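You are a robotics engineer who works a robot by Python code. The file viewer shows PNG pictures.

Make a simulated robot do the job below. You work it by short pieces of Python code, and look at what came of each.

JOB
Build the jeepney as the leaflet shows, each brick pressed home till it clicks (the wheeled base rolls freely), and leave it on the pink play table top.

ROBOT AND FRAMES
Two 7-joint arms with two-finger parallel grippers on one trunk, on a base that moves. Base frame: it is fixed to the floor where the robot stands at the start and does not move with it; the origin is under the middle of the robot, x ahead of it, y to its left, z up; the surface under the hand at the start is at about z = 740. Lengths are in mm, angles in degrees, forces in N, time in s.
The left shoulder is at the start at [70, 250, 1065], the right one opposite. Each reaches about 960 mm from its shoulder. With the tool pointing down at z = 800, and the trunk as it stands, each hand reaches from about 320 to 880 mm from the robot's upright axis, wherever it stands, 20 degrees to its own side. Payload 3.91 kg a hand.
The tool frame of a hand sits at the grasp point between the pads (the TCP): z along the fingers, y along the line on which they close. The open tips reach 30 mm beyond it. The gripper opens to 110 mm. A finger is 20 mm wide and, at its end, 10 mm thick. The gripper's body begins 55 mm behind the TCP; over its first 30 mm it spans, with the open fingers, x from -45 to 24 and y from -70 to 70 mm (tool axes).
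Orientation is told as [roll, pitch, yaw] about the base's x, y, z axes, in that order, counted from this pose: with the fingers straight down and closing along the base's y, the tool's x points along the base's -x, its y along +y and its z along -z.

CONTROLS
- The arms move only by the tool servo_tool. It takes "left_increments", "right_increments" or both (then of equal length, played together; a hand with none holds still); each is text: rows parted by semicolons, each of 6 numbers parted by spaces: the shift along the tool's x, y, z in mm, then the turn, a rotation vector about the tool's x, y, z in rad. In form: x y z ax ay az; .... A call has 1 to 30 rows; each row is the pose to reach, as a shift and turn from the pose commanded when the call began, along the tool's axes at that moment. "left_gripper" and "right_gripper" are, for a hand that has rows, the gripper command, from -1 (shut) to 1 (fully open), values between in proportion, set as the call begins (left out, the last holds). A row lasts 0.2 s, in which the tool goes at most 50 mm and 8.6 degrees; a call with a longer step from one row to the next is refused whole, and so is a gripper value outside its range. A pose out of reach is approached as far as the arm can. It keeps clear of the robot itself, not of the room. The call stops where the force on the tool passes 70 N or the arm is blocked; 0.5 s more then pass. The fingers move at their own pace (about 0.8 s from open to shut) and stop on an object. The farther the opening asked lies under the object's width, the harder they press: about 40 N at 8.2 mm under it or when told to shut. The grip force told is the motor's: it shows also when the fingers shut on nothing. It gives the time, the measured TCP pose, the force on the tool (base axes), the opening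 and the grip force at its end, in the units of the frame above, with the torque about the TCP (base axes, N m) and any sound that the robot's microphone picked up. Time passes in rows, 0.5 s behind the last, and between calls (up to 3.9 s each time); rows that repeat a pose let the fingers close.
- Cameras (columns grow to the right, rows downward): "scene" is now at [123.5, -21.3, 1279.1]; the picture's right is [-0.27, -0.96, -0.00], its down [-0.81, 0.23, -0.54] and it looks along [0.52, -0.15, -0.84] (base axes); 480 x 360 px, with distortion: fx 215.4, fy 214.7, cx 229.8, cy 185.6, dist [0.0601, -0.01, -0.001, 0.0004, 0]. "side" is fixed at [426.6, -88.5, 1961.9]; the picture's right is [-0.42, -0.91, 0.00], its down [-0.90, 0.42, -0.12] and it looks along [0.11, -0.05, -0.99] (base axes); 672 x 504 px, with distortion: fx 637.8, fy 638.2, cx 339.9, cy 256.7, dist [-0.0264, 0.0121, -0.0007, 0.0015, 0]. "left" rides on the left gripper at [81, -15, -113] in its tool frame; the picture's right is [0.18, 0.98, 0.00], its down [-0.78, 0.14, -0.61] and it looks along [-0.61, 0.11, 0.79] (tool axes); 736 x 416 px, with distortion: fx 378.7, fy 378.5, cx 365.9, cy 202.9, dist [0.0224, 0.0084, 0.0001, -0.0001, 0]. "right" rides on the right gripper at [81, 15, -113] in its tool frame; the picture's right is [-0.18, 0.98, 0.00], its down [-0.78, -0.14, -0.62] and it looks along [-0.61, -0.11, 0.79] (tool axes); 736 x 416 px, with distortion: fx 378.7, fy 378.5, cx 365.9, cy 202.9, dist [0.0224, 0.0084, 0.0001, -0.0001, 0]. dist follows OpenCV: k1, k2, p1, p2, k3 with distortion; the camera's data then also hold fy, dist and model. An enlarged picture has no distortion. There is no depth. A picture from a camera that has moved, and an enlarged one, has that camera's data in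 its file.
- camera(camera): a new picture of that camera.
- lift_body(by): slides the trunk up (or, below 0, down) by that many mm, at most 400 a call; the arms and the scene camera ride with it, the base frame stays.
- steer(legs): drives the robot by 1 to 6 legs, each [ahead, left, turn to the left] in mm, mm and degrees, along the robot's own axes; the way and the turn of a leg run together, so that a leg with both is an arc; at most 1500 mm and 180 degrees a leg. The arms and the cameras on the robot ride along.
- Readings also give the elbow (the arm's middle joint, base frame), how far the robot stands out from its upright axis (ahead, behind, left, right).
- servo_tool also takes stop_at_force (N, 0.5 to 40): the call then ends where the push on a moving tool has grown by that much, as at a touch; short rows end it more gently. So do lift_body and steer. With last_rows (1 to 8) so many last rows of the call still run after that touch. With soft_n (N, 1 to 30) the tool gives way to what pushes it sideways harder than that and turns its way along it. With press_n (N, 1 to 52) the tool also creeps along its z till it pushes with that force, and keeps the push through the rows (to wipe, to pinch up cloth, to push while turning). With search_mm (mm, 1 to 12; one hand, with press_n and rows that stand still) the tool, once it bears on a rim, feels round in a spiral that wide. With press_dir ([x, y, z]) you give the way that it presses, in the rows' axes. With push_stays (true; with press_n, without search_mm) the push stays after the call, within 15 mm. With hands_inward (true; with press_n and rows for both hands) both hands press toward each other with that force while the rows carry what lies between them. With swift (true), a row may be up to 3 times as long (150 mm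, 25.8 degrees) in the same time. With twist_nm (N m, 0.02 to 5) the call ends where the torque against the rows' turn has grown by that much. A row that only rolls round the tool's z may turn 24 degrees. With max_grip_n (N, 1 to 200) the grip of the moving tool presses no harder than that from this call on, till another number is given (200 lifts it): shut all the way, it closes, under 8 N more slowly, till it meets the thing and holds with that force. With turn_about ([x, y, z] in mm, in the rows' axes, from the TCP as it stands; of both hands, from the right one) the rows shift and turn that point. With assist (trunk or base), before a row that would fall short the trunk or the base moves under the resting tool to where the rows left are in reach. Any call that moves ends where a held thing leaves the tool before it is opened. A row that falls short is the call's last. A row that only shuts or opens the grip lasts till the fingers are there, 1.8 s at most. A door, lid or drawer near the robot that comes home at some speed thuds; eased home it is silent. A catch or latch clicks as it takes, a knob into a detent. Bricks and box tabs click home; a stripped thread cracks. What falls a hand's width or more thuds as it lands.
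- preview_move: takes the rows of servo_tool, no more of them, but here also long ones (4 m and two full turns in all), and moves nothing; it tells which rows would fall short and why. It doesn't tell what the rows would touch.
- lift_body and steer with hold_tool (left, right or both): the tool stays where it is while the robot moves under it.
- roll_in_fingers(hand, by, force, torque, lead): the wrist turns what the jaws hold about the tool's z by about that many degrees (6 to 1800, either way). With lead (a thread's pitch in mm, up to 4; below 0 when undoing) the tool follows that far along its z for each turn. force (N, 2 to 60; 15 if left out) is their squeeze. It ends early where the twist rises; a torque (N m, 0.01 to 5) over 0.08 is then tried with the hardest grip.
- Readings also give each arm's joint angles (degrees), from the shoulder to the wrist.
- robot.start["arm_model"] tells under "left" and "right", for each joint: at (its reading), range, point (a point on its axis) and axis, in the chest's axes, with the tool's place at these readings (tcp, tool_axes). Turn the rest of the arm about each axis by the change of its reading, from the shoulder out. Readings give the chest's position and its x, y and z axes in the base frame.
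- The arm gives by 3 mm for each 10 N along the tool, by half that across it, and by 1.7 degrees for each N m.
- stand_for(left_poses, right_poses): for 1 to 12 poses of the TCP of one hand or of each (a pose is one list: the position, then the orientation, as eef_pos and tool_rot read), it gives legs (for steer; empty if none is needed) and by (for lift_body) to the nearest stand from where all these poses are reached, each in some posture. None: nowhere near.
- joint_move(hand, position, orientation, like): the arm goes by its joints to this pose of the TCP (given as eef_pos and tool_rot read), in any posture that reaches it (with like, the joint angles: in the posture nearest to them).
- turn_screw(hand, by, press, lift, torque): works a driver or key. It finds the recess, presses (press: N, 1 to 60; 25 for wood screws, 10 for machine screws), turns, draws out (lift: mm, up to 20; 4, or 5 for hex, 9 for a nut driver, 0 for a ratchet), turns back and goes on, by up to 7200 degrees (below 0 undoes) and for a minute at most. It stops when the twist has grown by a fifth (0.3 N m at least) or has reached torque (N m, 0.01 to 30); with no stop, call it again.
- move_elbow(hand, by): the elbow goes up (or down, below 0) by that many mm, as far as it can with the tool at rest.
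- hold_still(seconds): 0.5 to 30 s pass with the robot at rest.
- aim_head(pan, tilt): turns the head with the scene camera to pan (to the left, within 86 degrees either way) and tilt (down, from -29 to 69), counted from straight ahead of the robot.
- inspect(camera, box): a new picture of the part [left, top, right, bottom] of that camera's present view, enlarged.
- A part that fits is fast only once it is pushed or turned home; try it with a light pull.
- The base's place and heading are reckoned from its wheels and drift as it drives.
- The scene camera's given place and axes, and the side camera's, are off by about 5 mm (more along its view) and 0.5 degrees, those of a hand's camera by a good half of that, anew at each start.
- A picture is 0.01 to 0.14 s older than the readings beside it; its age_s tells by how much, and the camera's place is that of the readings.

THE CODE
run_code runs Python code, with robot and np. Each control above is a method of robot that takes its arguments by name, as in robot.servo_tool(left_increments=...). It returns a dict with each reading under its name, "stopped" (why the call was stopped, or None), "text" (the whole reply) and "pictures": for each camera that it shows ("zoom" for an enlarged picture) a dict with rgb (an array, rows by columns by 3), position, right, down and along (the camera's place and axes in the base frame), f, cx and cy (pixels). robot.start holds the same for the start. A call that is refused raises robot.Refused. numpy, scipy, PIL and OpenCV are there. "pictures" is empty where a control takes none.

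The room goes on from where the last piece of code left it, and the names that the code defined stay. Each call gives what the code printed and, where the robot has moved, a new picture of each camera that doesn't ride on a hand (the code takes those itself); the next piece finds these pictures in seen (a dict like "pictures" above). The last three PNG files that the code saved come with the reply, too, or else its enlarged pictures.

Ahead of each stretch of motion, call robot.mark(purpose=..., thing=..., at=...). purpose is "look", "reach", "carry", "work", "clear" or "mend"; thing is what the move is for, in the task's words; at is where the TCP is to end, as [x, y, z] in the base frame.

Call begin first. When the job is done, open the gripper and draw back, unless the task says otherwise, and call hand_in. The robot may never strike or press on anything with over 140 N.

Request:
begin()

```text
The code runs in /workdir/runs/start0.
time_s: 0.0
left_eef_pos: [574.7, 65.9, 1037.8]
left_tool_rot: [0.0, 0.0, 0.1]
left_contact_force: [0.0, -0.7, 0.1]
left_moment: [0.01, 0.01, 0.0]
left_opening: 110.1
left_grip_force: 0.0
left_joint angles: [109.5, 25.4, -91.5, 93.5, -72.1, 95.7, -111.2]
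left_elbow: [418.9, 404.6, 1187.9]
right_eef_pos: [437.2, -419.0, 1028.2]
right_tool_rot: [0.1, 0.2, 0.1]
right_contact_force: [0.0, 0.0, 0.1]
right_moment: [0.0, -0.02, 0.01]
right_opening: 110.1
right_grip_force: 0.0
right_joint angles: [80.9, 76.4, -53.4, 118.5, -78.1, 115.2, -135.9]
right_elbow: [182.7, -634.1, 1059.9]
trunk travel left (down, up): [-500.0, 440.0]
robot x, y, heading: [-2.2, 1.2, -0.1]
stands out: [624.0, 290.0, 471.0, 715.0]
chest position: [4.5, -0.2, 1064.7]
chest axes: [[1.0, 0.0, -0.0035], [0.0, 1.0, 0.0013], [0.0035, -0.0013, 1.0]]
head pan, tilt: [-15.9, 57.2]
at 0 s; pictures: scene, side
```

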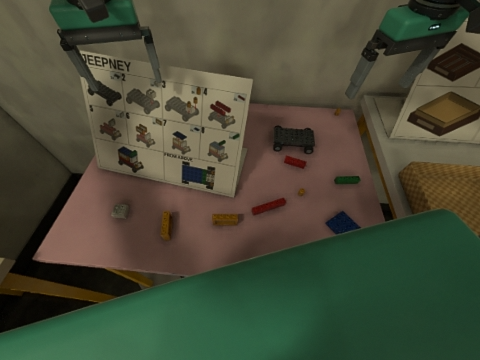

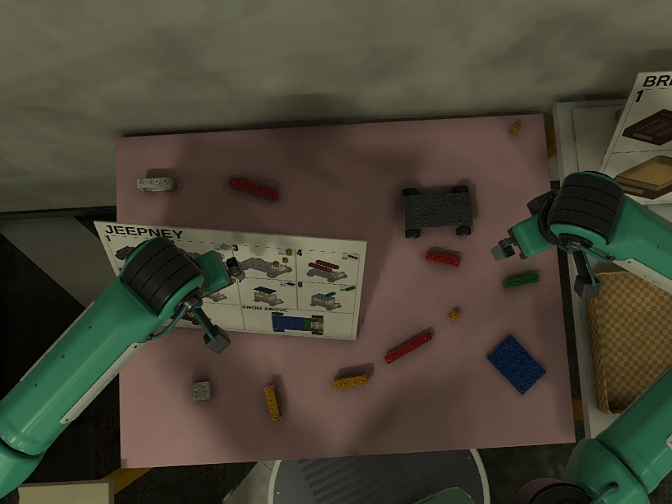

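```python
from PIL import Image
import os, json
def save(p,name,scale=1):
    im=Image.fromarray(p['rgb'] if isinstance(p,dict) else p)
    if scale!=1: im=im.resize((int(im.width*scale),int(im.height*scale)),Image.LANCZOS)
    im.save(name); return os.path.abspath(name)
r=robot.inspect(camera='scene',box=[70,45,260,205])
print(r['text'])
z=r['pictures']['zoom']; print({k:v for k,v in z.items() if k!='rgb'}, z['rgb'].shape)
print(save(z,'leaf.png'))
for c in ['left','right']:
    r=robot.camera(camera=c); print(save(r['pictures'][c],c+'.png'))
print(robot.start.keys())
print(robot.start['arm_model'])
```

```text
2.28 times; it has an f, cx and cy of its own
{'position': array([ 123.5,  -21.3, 1279.1]), 'right': array([-2.745e-01, -9.616e-01, -2.000e-04]), 'down': array([-0.8102,  0.2314, -0.5386]), 'along': array([ 0.518 , -0.1477, -0.8426]), 'f': 491.8, 'cx': 382.9, 'cy': 313.8, 'age_s': 0.035} (358, 480, 3)
/workdir/runs/start0/leaf.png
/workdir/runs/start0/left.png
/workdir/runs/start0/right.png
dict_keys(['stopped', 'text', 'time_s', 'left_eef_pos', 'left_tool_rot', 'left_contact_force', 'left_moment', 'left_opening', 'left_grip_force', 'left_joint angles', 'left_elbow', 'right_eef_pos', 'right_tool_rot', 'right_contact_force', 'right_moment', 'right_opening', 'right_grip_force', 'right_joint angles', 'right_elbow', 'trunk travel left (down, up)', 'robot x, y, heading', 'stands out', 'chest position', 'chest axes', 'head pan, tilt', 'pictures', 'arm_model'])
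{'left': {'at': [109.52, 25.43, -91.47, 93.47, -72.08, 95.7, -111.21], 'range': [[-66.0, 170.0], [-23.0, 147.0], [-147.0, 147.0], [2.0, 144.0], [-164.0, 164.0], [-115.0, 115.0], [-172.0, 172.0]], 'point': [[66.3, 175.7, 0.3], [66.3, 251.3, 0.3], [168.3, 302.9, 36.8], [414.5, 405.2, 124.4], [474.7, 303.0, 142.8], [565.4, 69.7, 168.8], [565.8, 69.6, 113.8]], 'axis': [[0.0, -1.0, 0.0013], [-0.3375, 0.0012, 0.9413], [-0.8501, -0.4299, -0.3043], [0.327, 0.022, -0.9448], [-0.3606, 0.927, -0.1033], [0.9318, 0.363, 0.0054], [-0.0064, 0.0017, 1.0]], 'slides': [False, False, False, False, False, False, False], 'tcp': [566.7, 69.4, -21.2], 'tool_axes': [[-1.0, -0.0013, -0.0064], [-0.0013, 1.0, -0.0017], [0.0064, -0.0017, -1.0]]}, 'right': {'at': [80.9, 76.35, -53.42, 118.48, -78.07, 115.16, -135.9], 'range': [[-66.0, 170.0], [-23.0, 147.0], [-147.0, 147.0], [2.0, 144.0], [-164.0, 164.0], [-115.0, 115.0], [-172.0, 172.0]], 'point': [[66.3, -173.1, 0.8], [66.3, -248.7, 0.9], [94.2, -365.3, -3.4], [176.8, -633.6, -3.9], [265.8, -574.2, 50.6], [428.7, -415.6, 158.4], [429.0, -415.6, 103.4]], 'axis': [[0.0, -1.0, 0.0013], [-0.1547, -0.0012, -0.988], [0.2331, -0.9718, -0.0353], [-0.448, -0.1395, 0.8831], [0.6474, 0.6305, 0.4281], [-0.6959, 0.7182, -0.0054], [0.0061, -0.0016, -1.0]], 'slides': [False, False, False, False, False, False, False], 'tcp': [429.8, -415.9, -31.6], 'tool_axes': [[-1.0, 0.0001, -0.0061], [0.0001, 1.0, -0.0016], [0.0061, -0.0016, -1.0]]}}
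at 0 s; pictures: leaf.png, left.png, right.png
```

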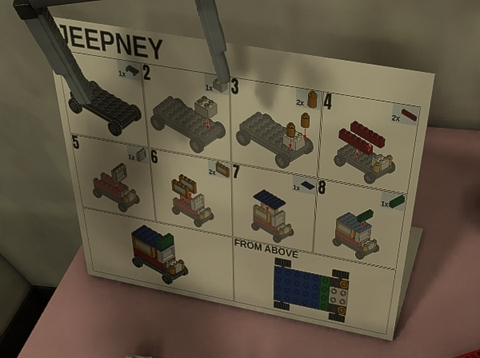

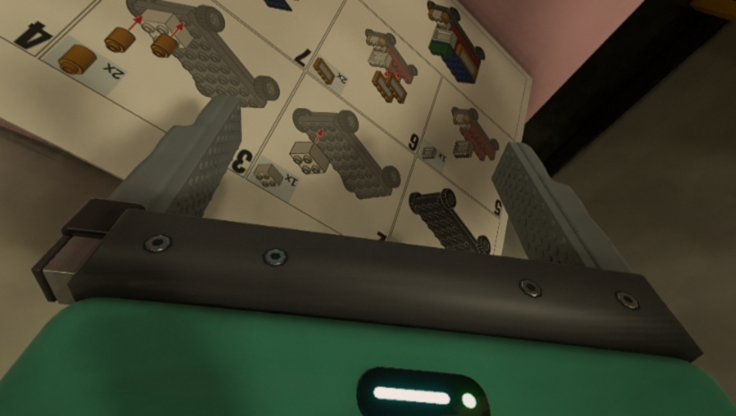

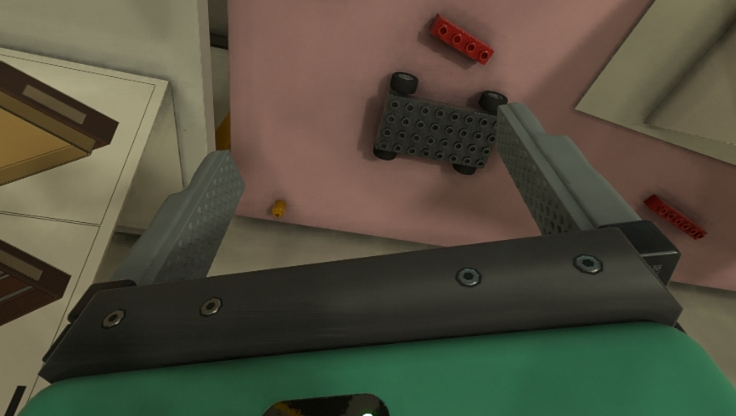

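```python
def zoom(cam,box,name=None,scale=2):
    r=robot.inspect(camera=cam,box=[int(b) for b in box])
    z=r['pictures']['zoom']
    if name: save(z,name,scale)
    return z
def grid(ims,cols,name,scale=1):
    ims=[i['rgb'] if isinstance(i,dict) else i for i in ims]
    h=max(i.shape[0] for i in ims); w=max(i.shape[1] for i in ims)
    rows=(len(ims)+cols-1)//cols
    out=np.zeros((rows*h,cols*w,3),np.uint8)
    for k,i in enumerate(ims):
        out[(k//cols)*h:(k//cols)*h+i.shape[0],(k%cols)*w:(k%cols)*w+i.shape[1]]=i
    save(out,name,scale)
a=zoom('scene',[120,68,200,128],'a.png',2.5)
b=zoom('scene',[175,72,255,132],'b.png',2.5)
c=zoom('scene',[85,98,165,158],'c.png',2.5)
```

```text
at 0 s; pictures: a.png, b.png, c.png
```

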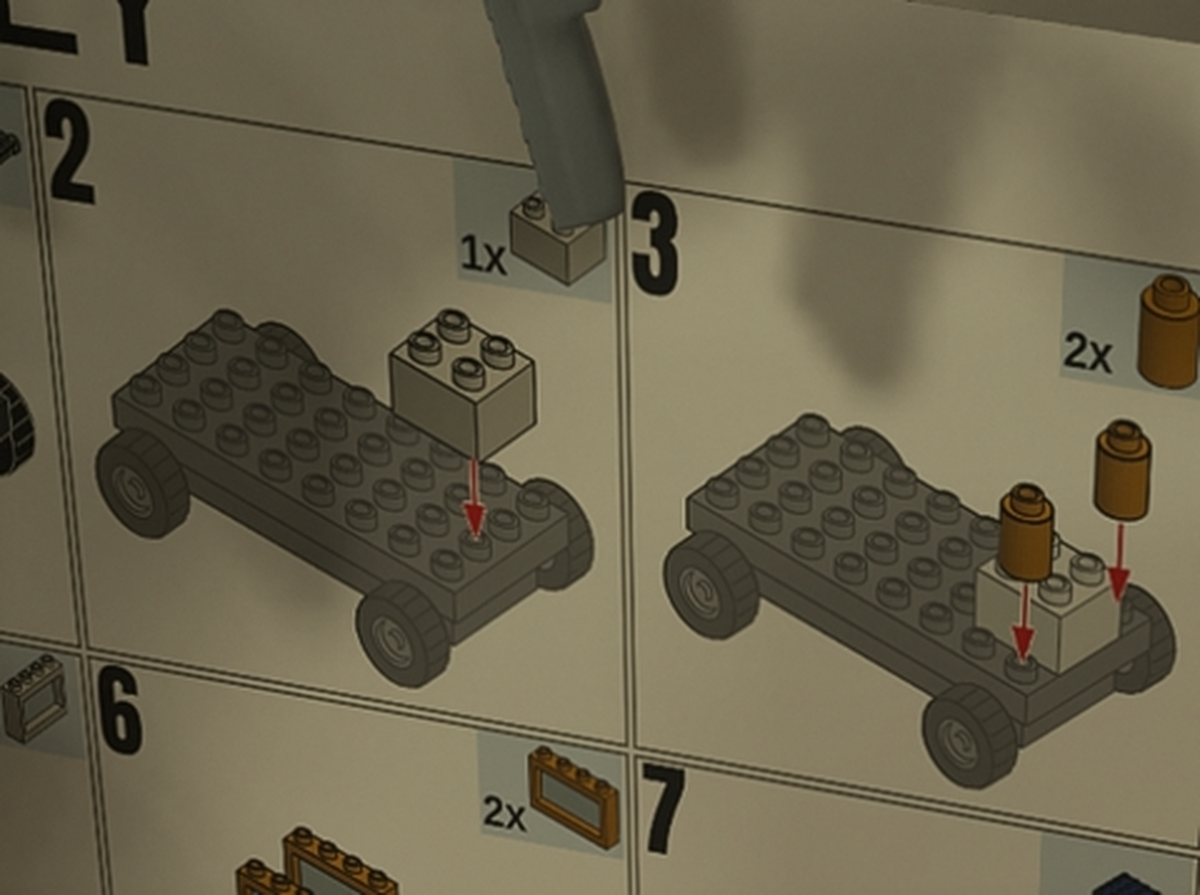

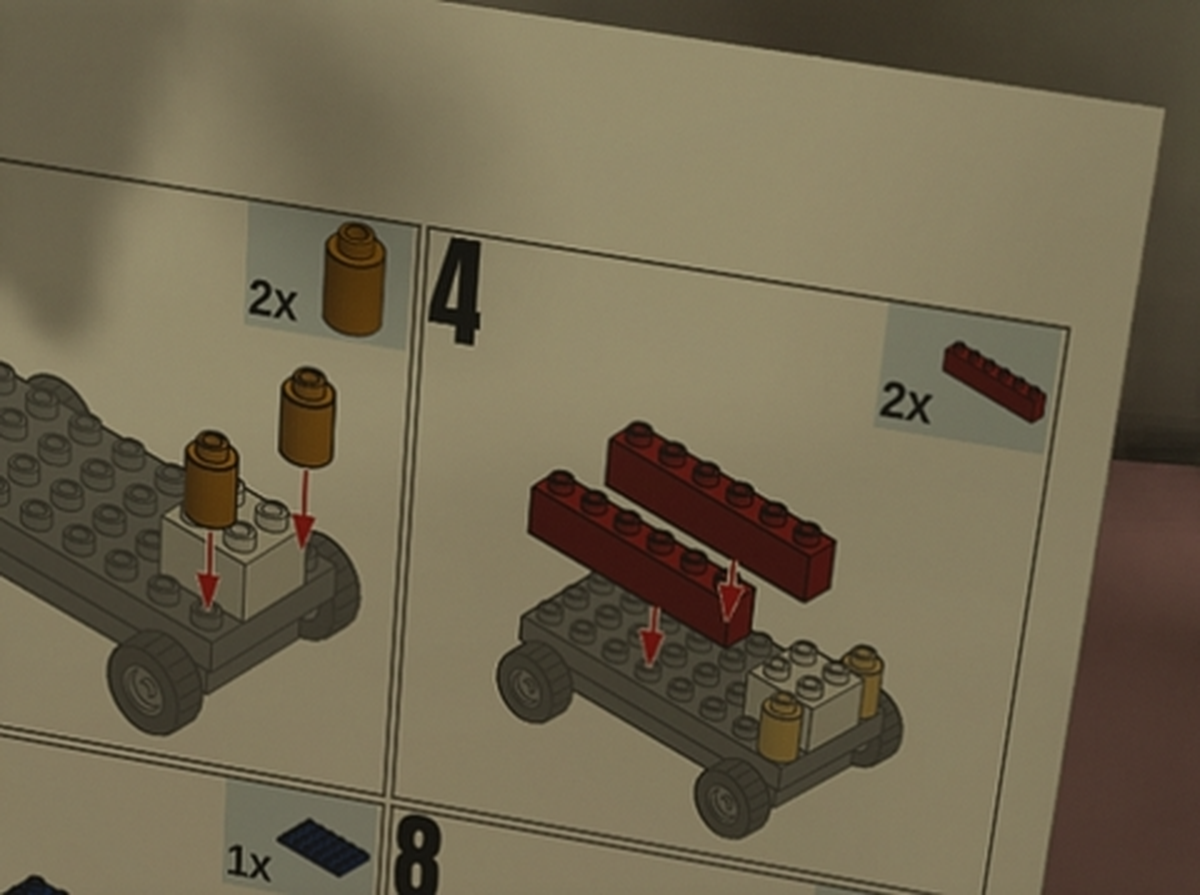

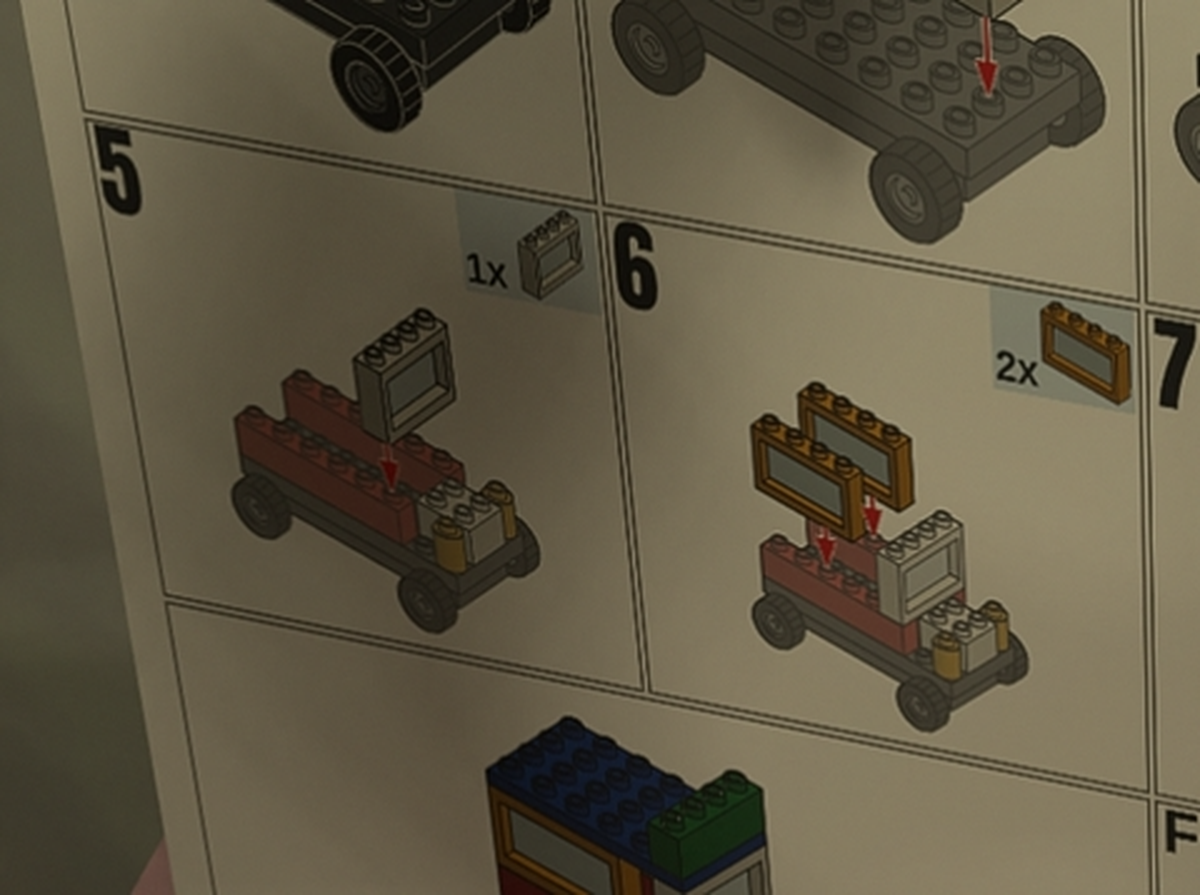

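```python
a=zoom('scene',[160,118,240,178],'a.png',2.5)
b=zoom('scene',[95,125,175,185],'b.png',2.5)
c=zoom('scene',[160,145,240,205],'c.png',2.5)
```

```text
at 0 s; pictures: a.png, b.png, c.png
```

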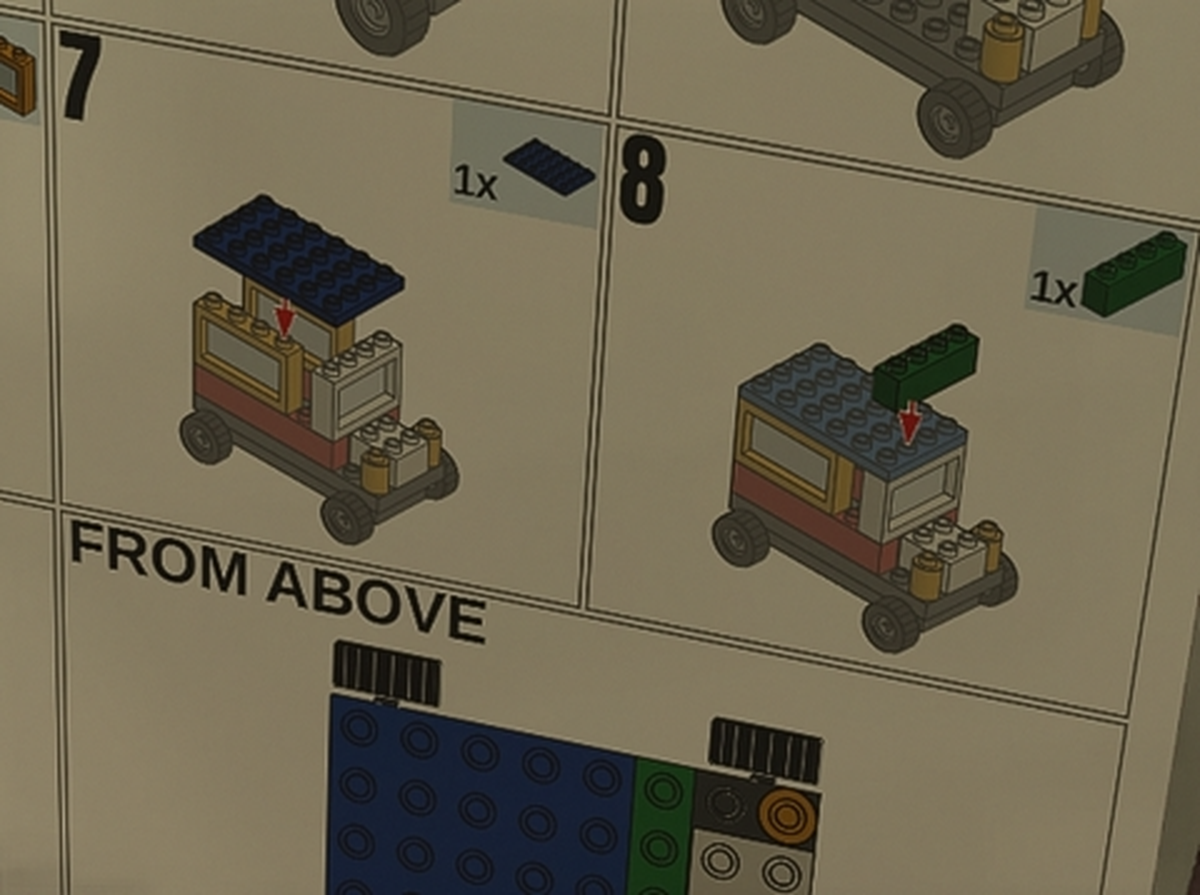

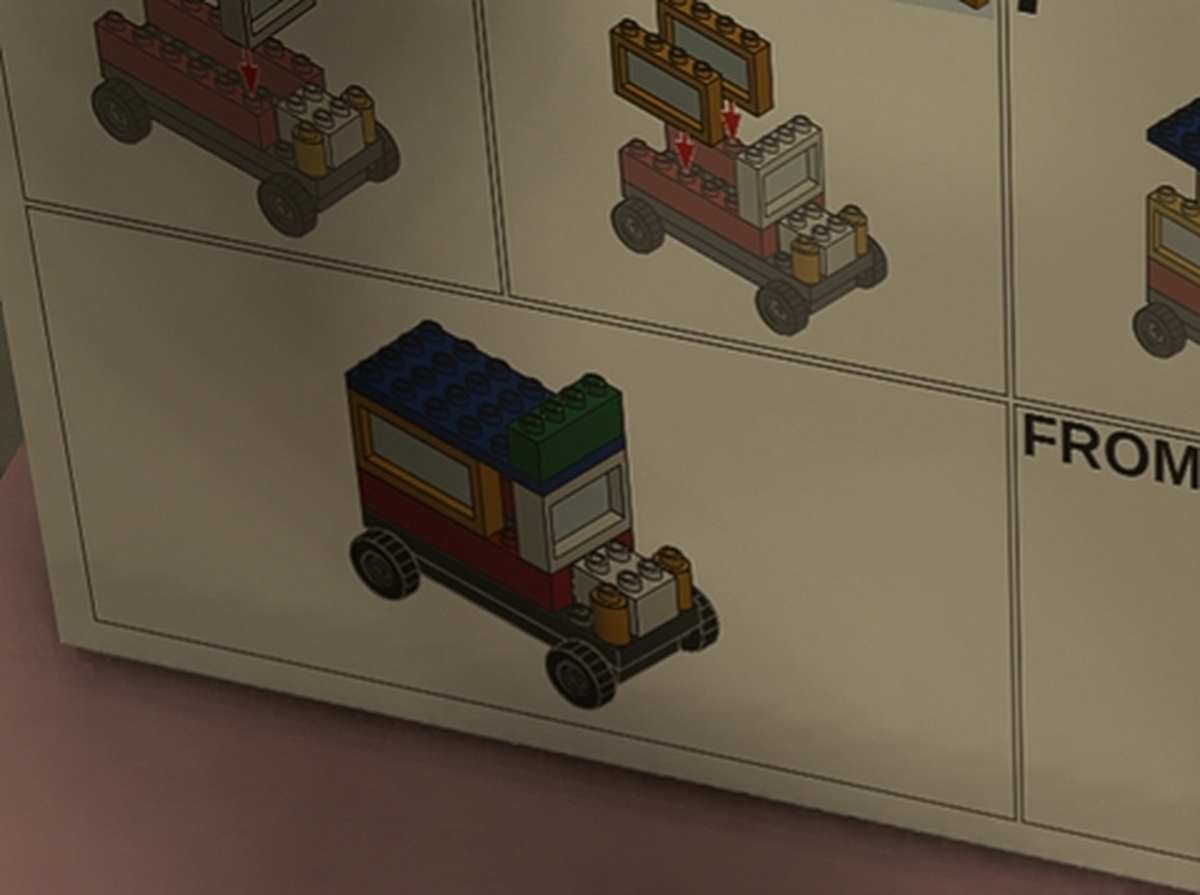

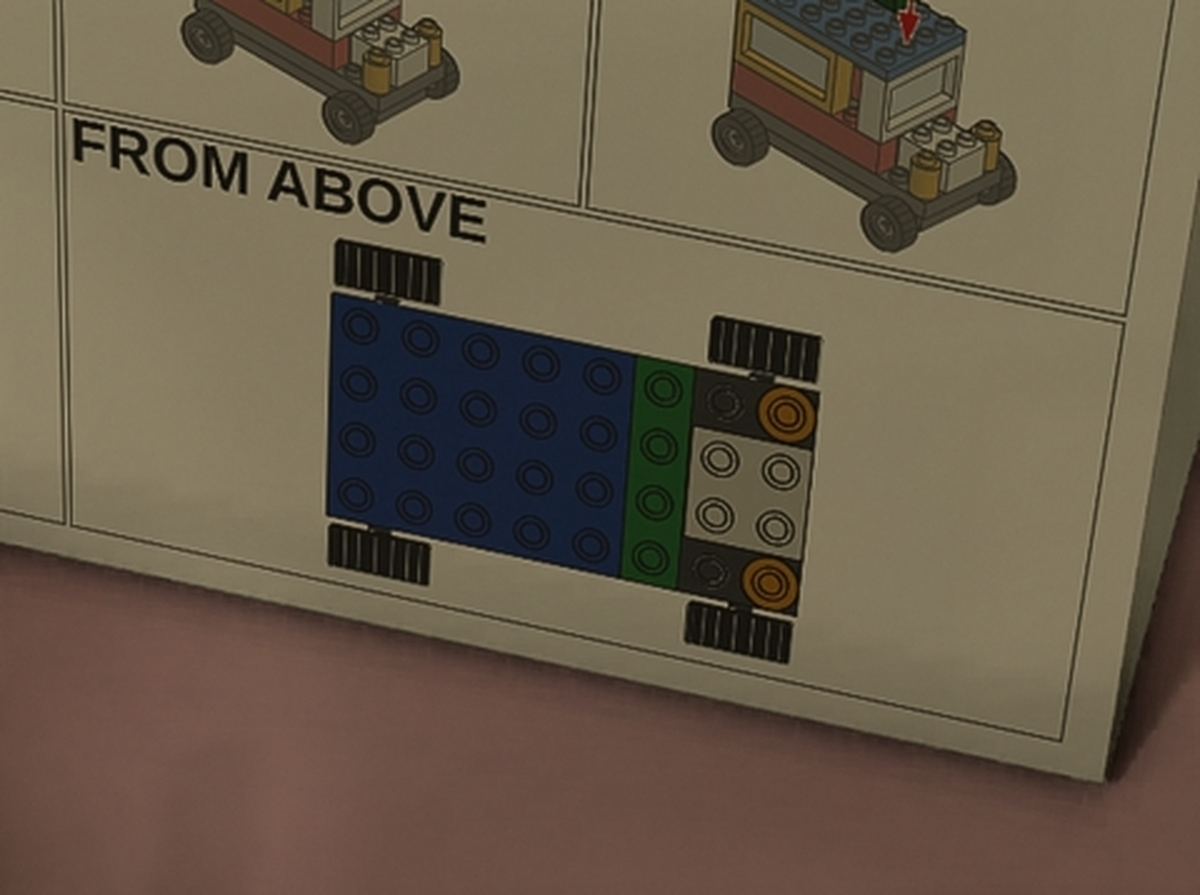

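```python
items={'base':(438,211),'red4':(443,257),'green':(520,280),'lampA':(454,314),'lampB':(515,128),'blue':(517,364),'red6A':(408,346),'red6B':(254,188),'winA':(350,381),'winB':(272,403),'white':(202,390),'wind':(156,184)}
Z={}
for k,(u,v) in items.items():
    Z[k]=zoom('side',[u-56,v-42,u+56,v+42])
print(Z['base']['rgb'].shape, {k:v for k,v in Z['base'].items() if k!='rgb'})
ks=list(items)
for n in range(3):
    grid([Z[k] for k in ks[4*n:4*n+4]],2,'abc'[n]+'.png')
```

```text
(506, 672, 3) {'position': array([ 426.6,  -88.5, 1961.9]), 'right': array([-0.4214, -0.9069,  0.    ]), 'down': array([-0.8999,  0.4181, -0.1241]), 'along': array([ 0.1125, -0.0523, -0.9923]), 'f': 3823.3, 'cx': -252.5, 'cy': 526.6, 'age_s': 0.017}
at 0 s; pictures: a.png, b.png, c.png
```

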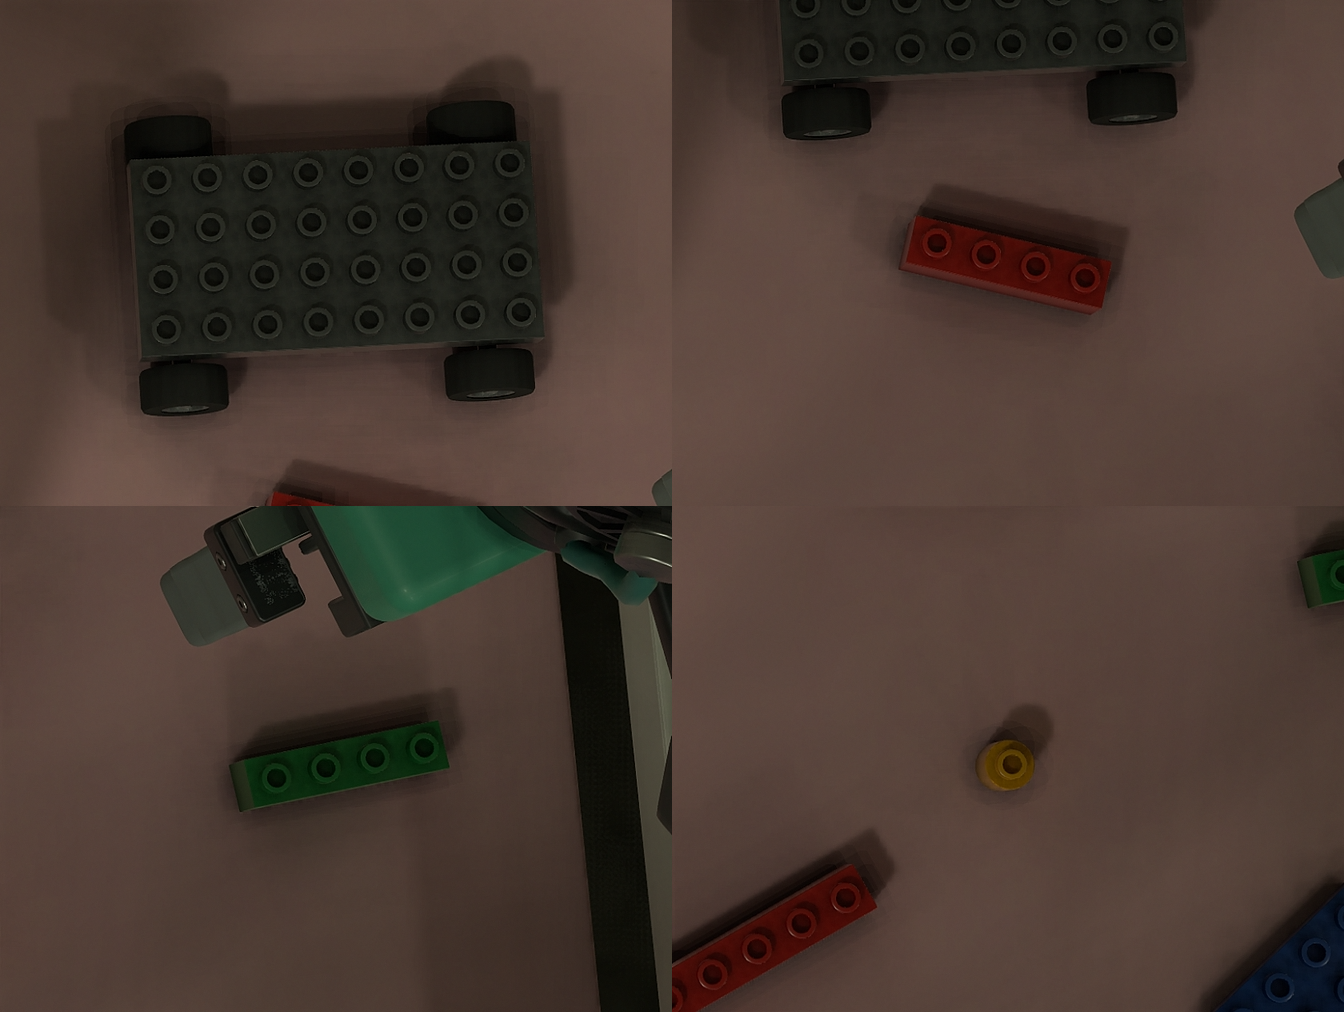

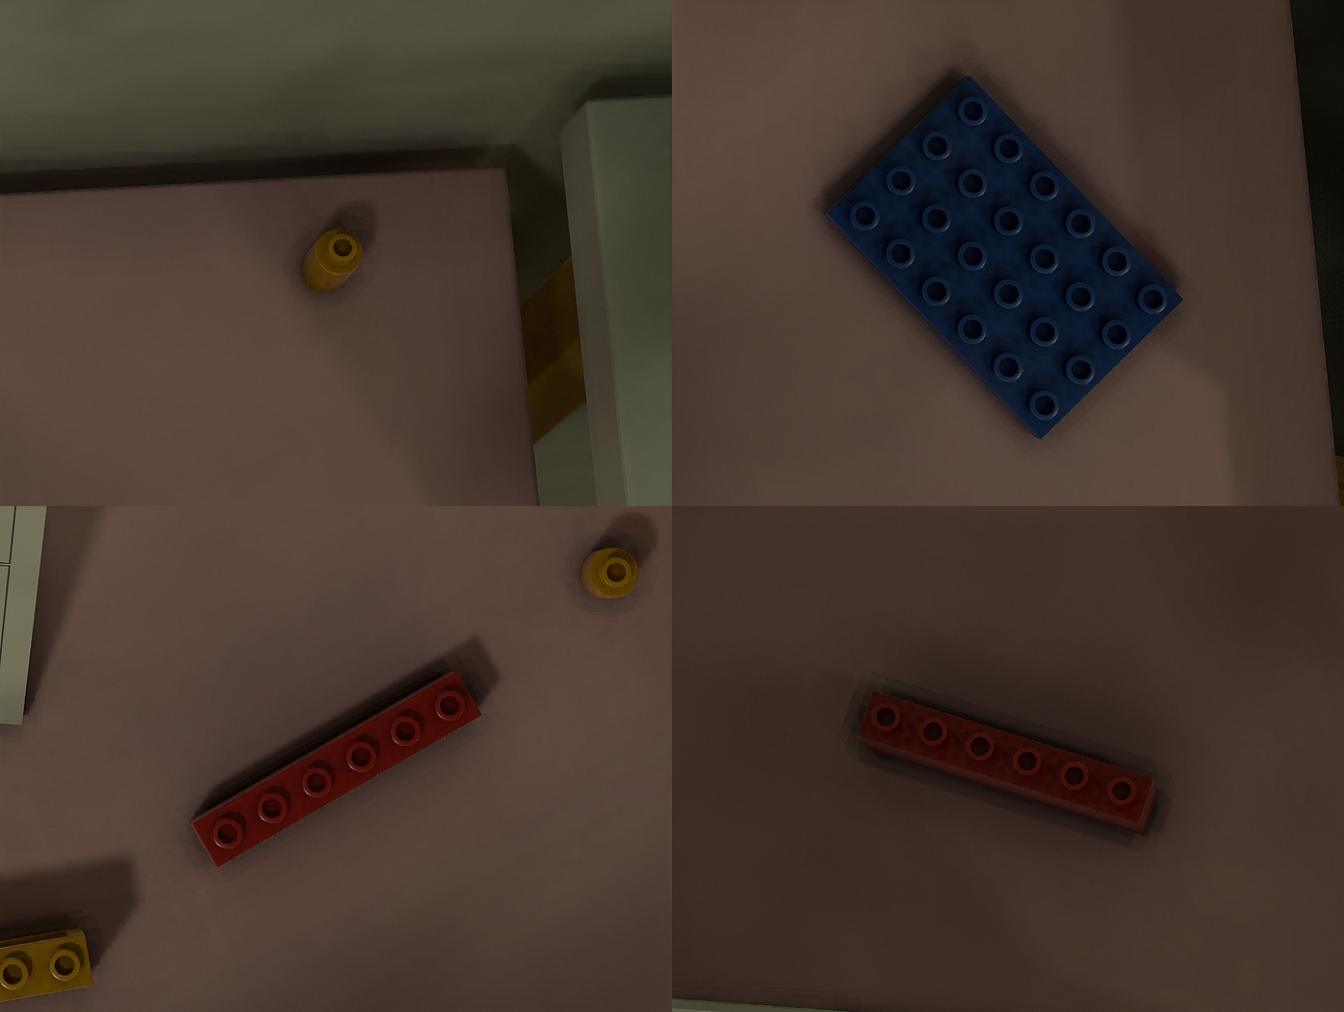

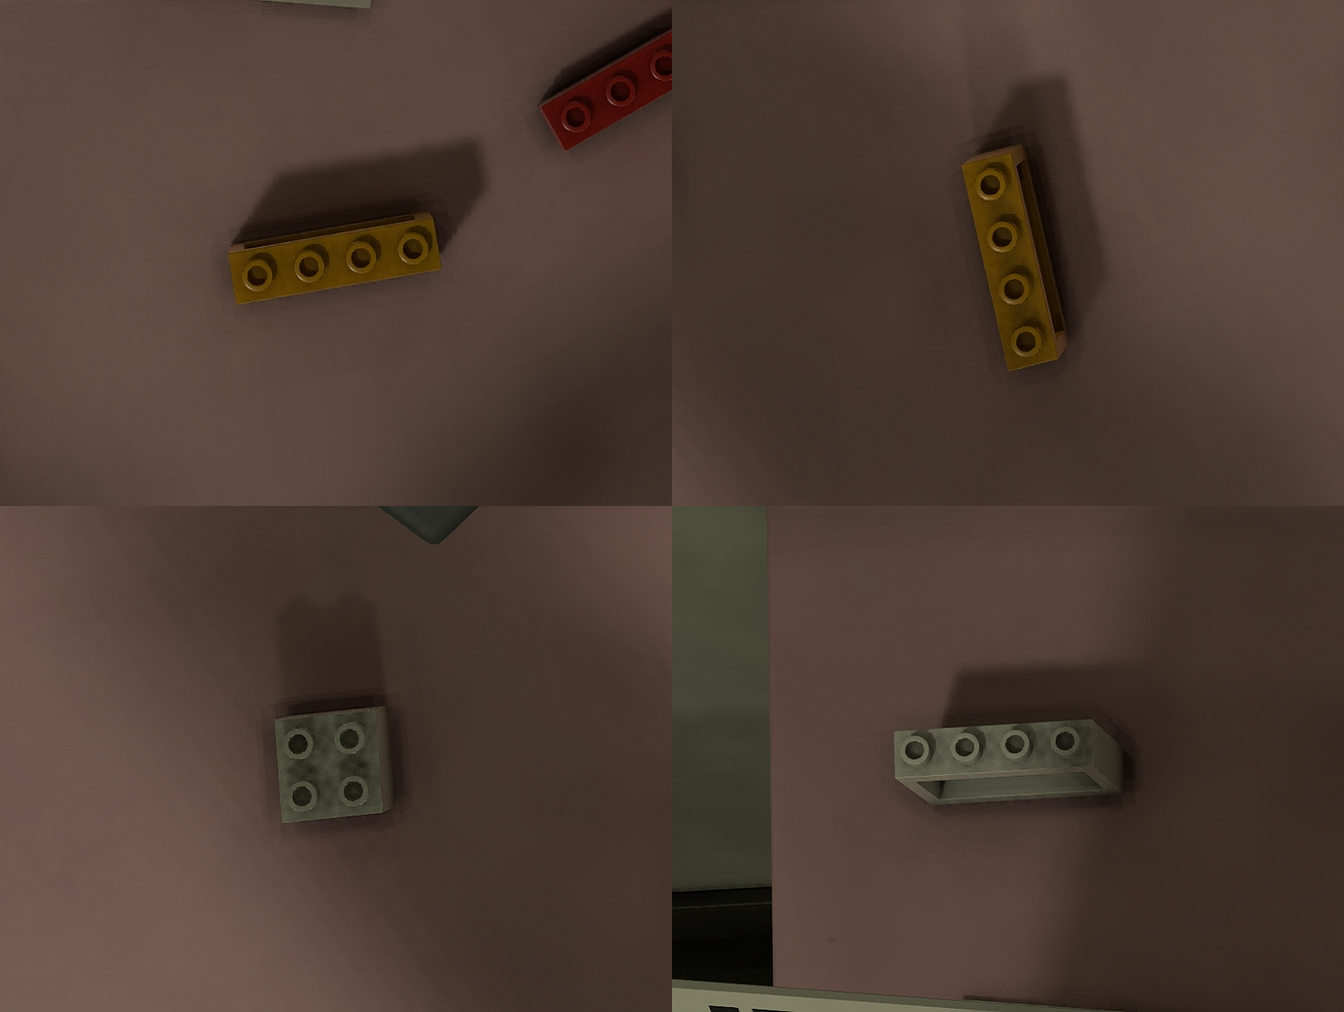

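```python
import cv2
from scipy.spatial.transform import Rotation as Rot
np.set_printoptions(precision=2,suppress=True,linewidth=160)
def ray(p,u,v):
    if 'dist' in p and p['dist'] is not None:
        K=np.array([[p['f'],0,p['cx']],[0,p.get('fy',p['f']),p['cy']],[0,0,1.]])
        x,y=cv2.undistortPoints(np.array([[[u,v]]],float),K,np.array(p['dist'],float))[0,0]
    else:
        x=(u-p['cx'])/p['f']; y=(v-p['cy'])/p['f']
    d=x*np.array(p['right'])+y*np.array(p['down'])+np.array(p['along'])
    return np.array(p['position'],float),d/np.linalg.norm(d)
def onz(p,u,v,z):
    o,d=ray(p,u,v); return o+d*(z-o[2])/d[2]
def proj(p,P):
    P=np.atleast_2d(P)-np.array(p['position'])
    X=np.stack([P@np.array(p['right']),P@np.array(p['down']),P@np.array(p['along'])],1)
    x=X[:,0]/X[:,2]; y=X[:,1]/X[:,2]
    if 'dist' in p and p['dist'] is not None:
        k1,k2,p1,p2,k3=p['dist']; r2=x*x+y*y; s=1+k1*r2+k2*r2*r2+k3*r2**3
        x,y=x*s+2*p1*x*y+p2*(r2+2*x*x), y*s+p1*(r2+2*y*y)+2*p2*x*y
    return np.stack([p['f']*x+p['cx'],p.get('fy',p['f'])*y+p['cy']],1)
def tri(obs):
    A=np.zeros((3,3));b=np.zeros(3)
    rs=[ray(*o) for o in obs]
    for o,d in rs:
        M=np.eye(3)-np.outer(d,d);A+=M;b+=M@o
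    X=np.linalg.solve(A,b)
    return X,[round(float(np.linalg.norm(np.cross(X-o,d))),2) for o,d in rs]
S0=robot.start['pictures']; print({k:{a:b for a,b in v.items() if a!='rgb'} for k,v in S0.items()})
sd=S0['side']; sc=S0['scene']
for n,(u,v) in {'TL':(117,137),'TR':(543,114),'BR':(575,442),'BL':(121,468)}.items(): print(n,onz(sd,u,v,740))
print('leaf top right',tri([(sd,366,241),(sc,253,79)]))
print('leaf top left',tri([(sd,94,221),(sc,77,50)]))
print('leaf bot right',tri([(sd,356,340),(sc,234,197)]))
print('table TR',tri([(sd,543,114),(sc,353,109)]))
print('table BL',tri([(sd,121,468),(sc,33,260)]))
for k,(u,v) in items.items(): print(k,onz(sd,u,v,760))
ZS={}
sitems={'base':(294,139),'red4':(295,162),'green':(347,180),'lampA':(301,191),'lampB':(337,113),'blue':(343,223),'red6A':(269,206),'winA':(226,219),'winB':(166,225),'white':(120,211)}
for k,(u,v) in sitems.items():
    ZS[k]=zoom('scene',[u-40,v-30,u+40,v+30])
ks=list(sitems)
grid([ZS[k] for k in ks[:4]],2,'a.png',1.4)
grid([ZS[k] for k in ks[4:]],3,'b.png',1)
```

```text
{'scene': {'position': array([ 123.5,  -21.3, 1279.1]), 'right': array([-0.27, -0.96, -0.  ]), 'down': array([-0.81,  0.23, -0.54]), 'along': array([ 0.52, -0.15, -0.84]), 'f': 215.4, 'cx': 229.8, 'cy': 185.6, 'fy': 214.7, 'dist': array([ 0.06, -0.01, -0.  ,  0.  ,  0.  ]), 'model': 'radial', 'age_s': 0.035}, 'right': {'position': array([ 357.4, -404.3, 1141.2]), 'right': array([0.18, 0.98, 0.  ]), 'down': array([ 0.78, -0.14,  0.62]), 'along': array([ 0.61, -0.11, -0.79]), 'f': 378.7, 'cx': 365.9, 'cy': 202.9, 'fy': 378.5, 'dist': array([ 0.02,  0.01,  0.  , -0.  ,  0.  ]), 'model': 'radial', 'age_s': 0.044}, 'left': {'position': array([ 493. ,   51.5, 1150.3]), 'right': array([-0.18,  0.98,  0.  ]), 'down': array([0.78, 0.14, 0.62]), 'along':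 array([ 0.61,  0.11, -0.79]), 'f': 378.7, 'cx': 365.9, 'cy': 202.9, 'fy': 378.5, 'dist': array([ 0.02,  0.01,  0.  , -0.  ,  0.  ]), 'model': 'radial', 'age_s': 0.018}, 'side': {'position': array([ 426.6,  -88.5, 1961.9]), 'right': array([-0.42, -0.91,  0.  ]), 'down': array([-0.9 ,  0.42, -0.12]), 'along': array([ 0.11, -0.05, -0.99]), 'f': 637.8, 'cx': 339.9, 'cy': 256.7, 'fy': 638.2, 'dist': array([-0.03,  0.01, -0.  ,  0.  ,  0.  ]), 'model': 'radial', 'age_s': 0.017}}
TL [968.92 148.1  740.  ]
TR [ 654.25 -639.93  740.  ]
BR [  63.03 -404.28  740.  ]
BL [377.08 385.42 740.  ]
leaf top right (array([ 538.66, -187.82, 1007.84]), [3.38, 3.38])
leaf top left (array([ 741.84,  172.91, 1011.97]), [4.43, 4.43])
leaf bot right (array([ 407.62, -113.84,  752.37]), [0.69, 0.69])
table TR (array([ 651.14, -640.15,  745.64]), [3.35, 3.35])
table BL (array([377.92, 382.02, 746.33]), [1.04, 1.04])
base [ 563.63 -359.47  760.  ]
red4 [ 479.82 -329.14  760.  ]
green [ 378.93 -442.13  760.  ]
lampA [ 374.16 -300.52  760.  ]
lampB [ 648.29 -568.15  760.  ]
blue [ 241.12 -366.11  760.  ]
red6A [ 356.93 -196.35  760.  ]
red6B [753.54 -57.85 760.  ]
winA [344.23 -70.86 760.  ]
winB [368.56  77.09 760.  ]
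white [444.7  185.54 760.  ]
wind [840.97 111.05 760.  ]
at 0 s; pictures: a.png, b.png
```

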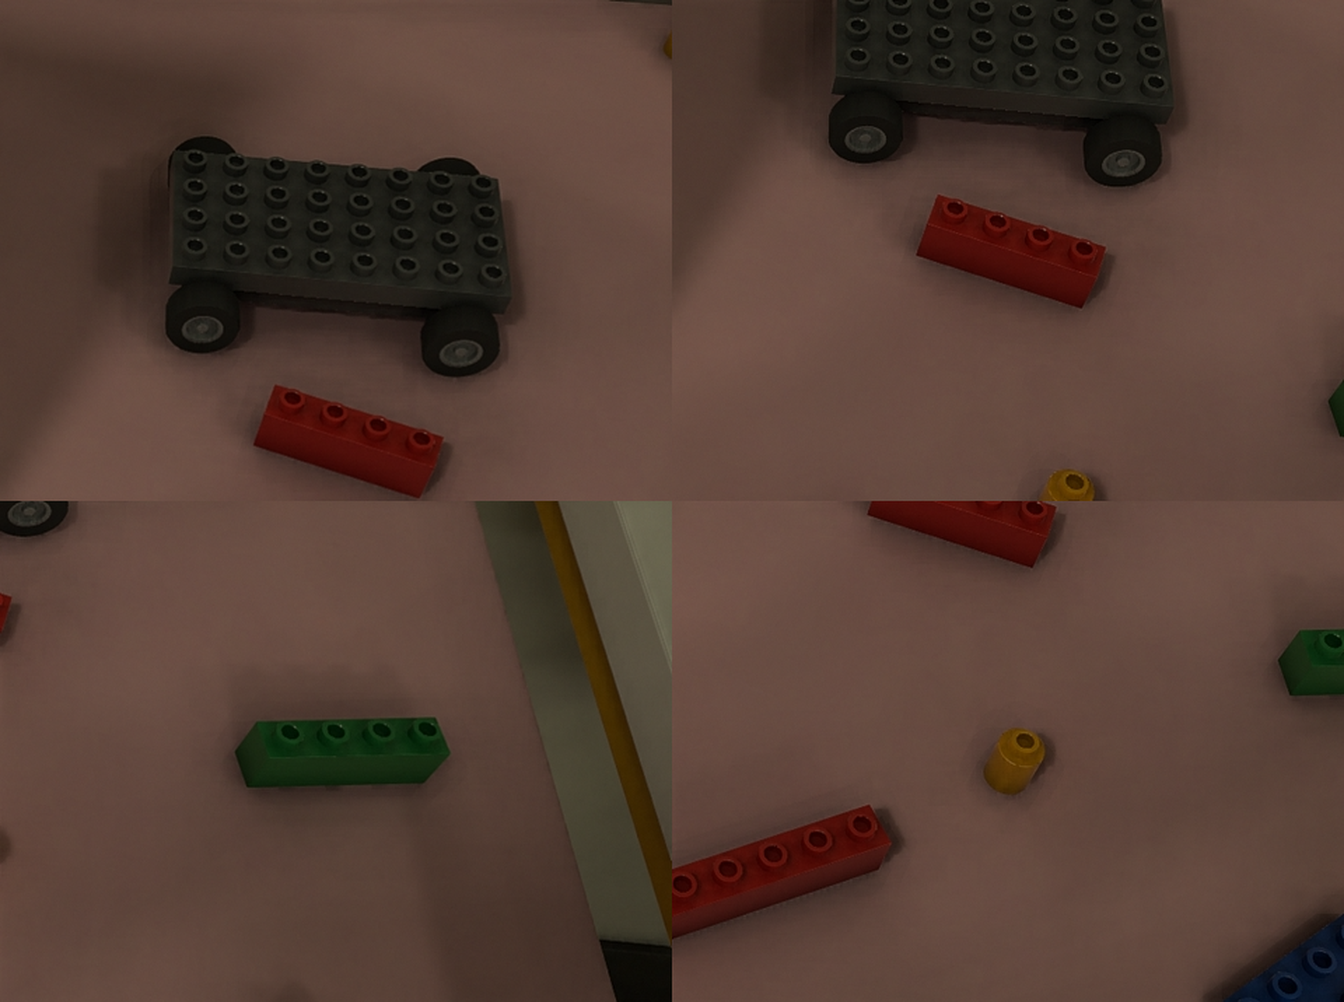

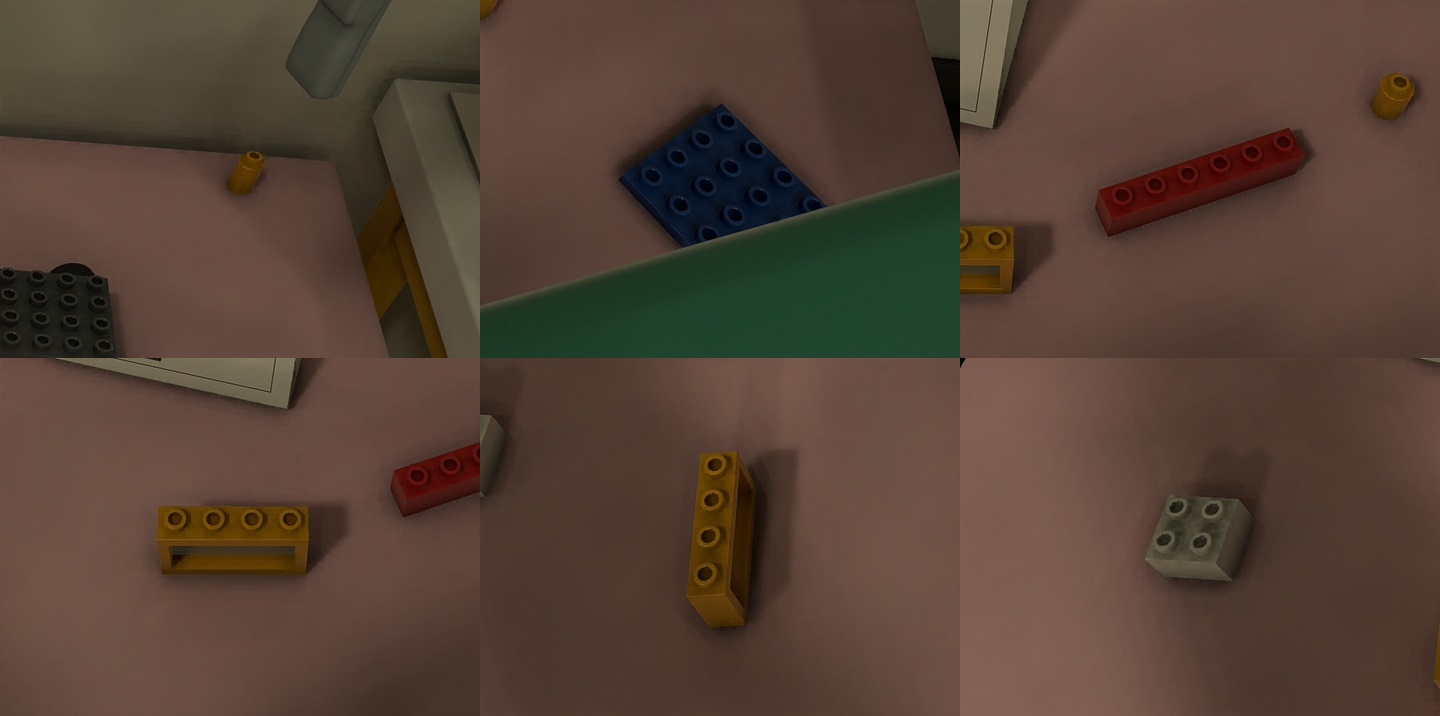

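```python
a=zoom('side',[0,252,336,504]); b=zoom('side',[336,252,672,504]); c=zoom('side',[0,30,336,282]); d=zoom('side',[336,30,672,282])
Zq={'bl':a,'br':b,'tl':c,'tr':d}
def bright(im,g=0.7):
    im=im['rgb'] if isinstance(im,dict) else im
    return (255*(im/255.)**g).astype(np.uint8)
grid([bright(i) for i in (c,d,a,b)],2,'a.png')
a=zoom('scene',[0,0,240,180]); b=zoom('scene',[240,0,480,180]); c=zoom('scene',[0,150,240,330]); d=zoom('scene',[240,120,480,300])
Zsq={'tl':a,'tr':b,'bl':c,'br':d}
grid([bright(i) for i in (a,b,c,d)],2,'b.png',1.4)
```

```text
at 0 s; pictures: a.png, b.png
```

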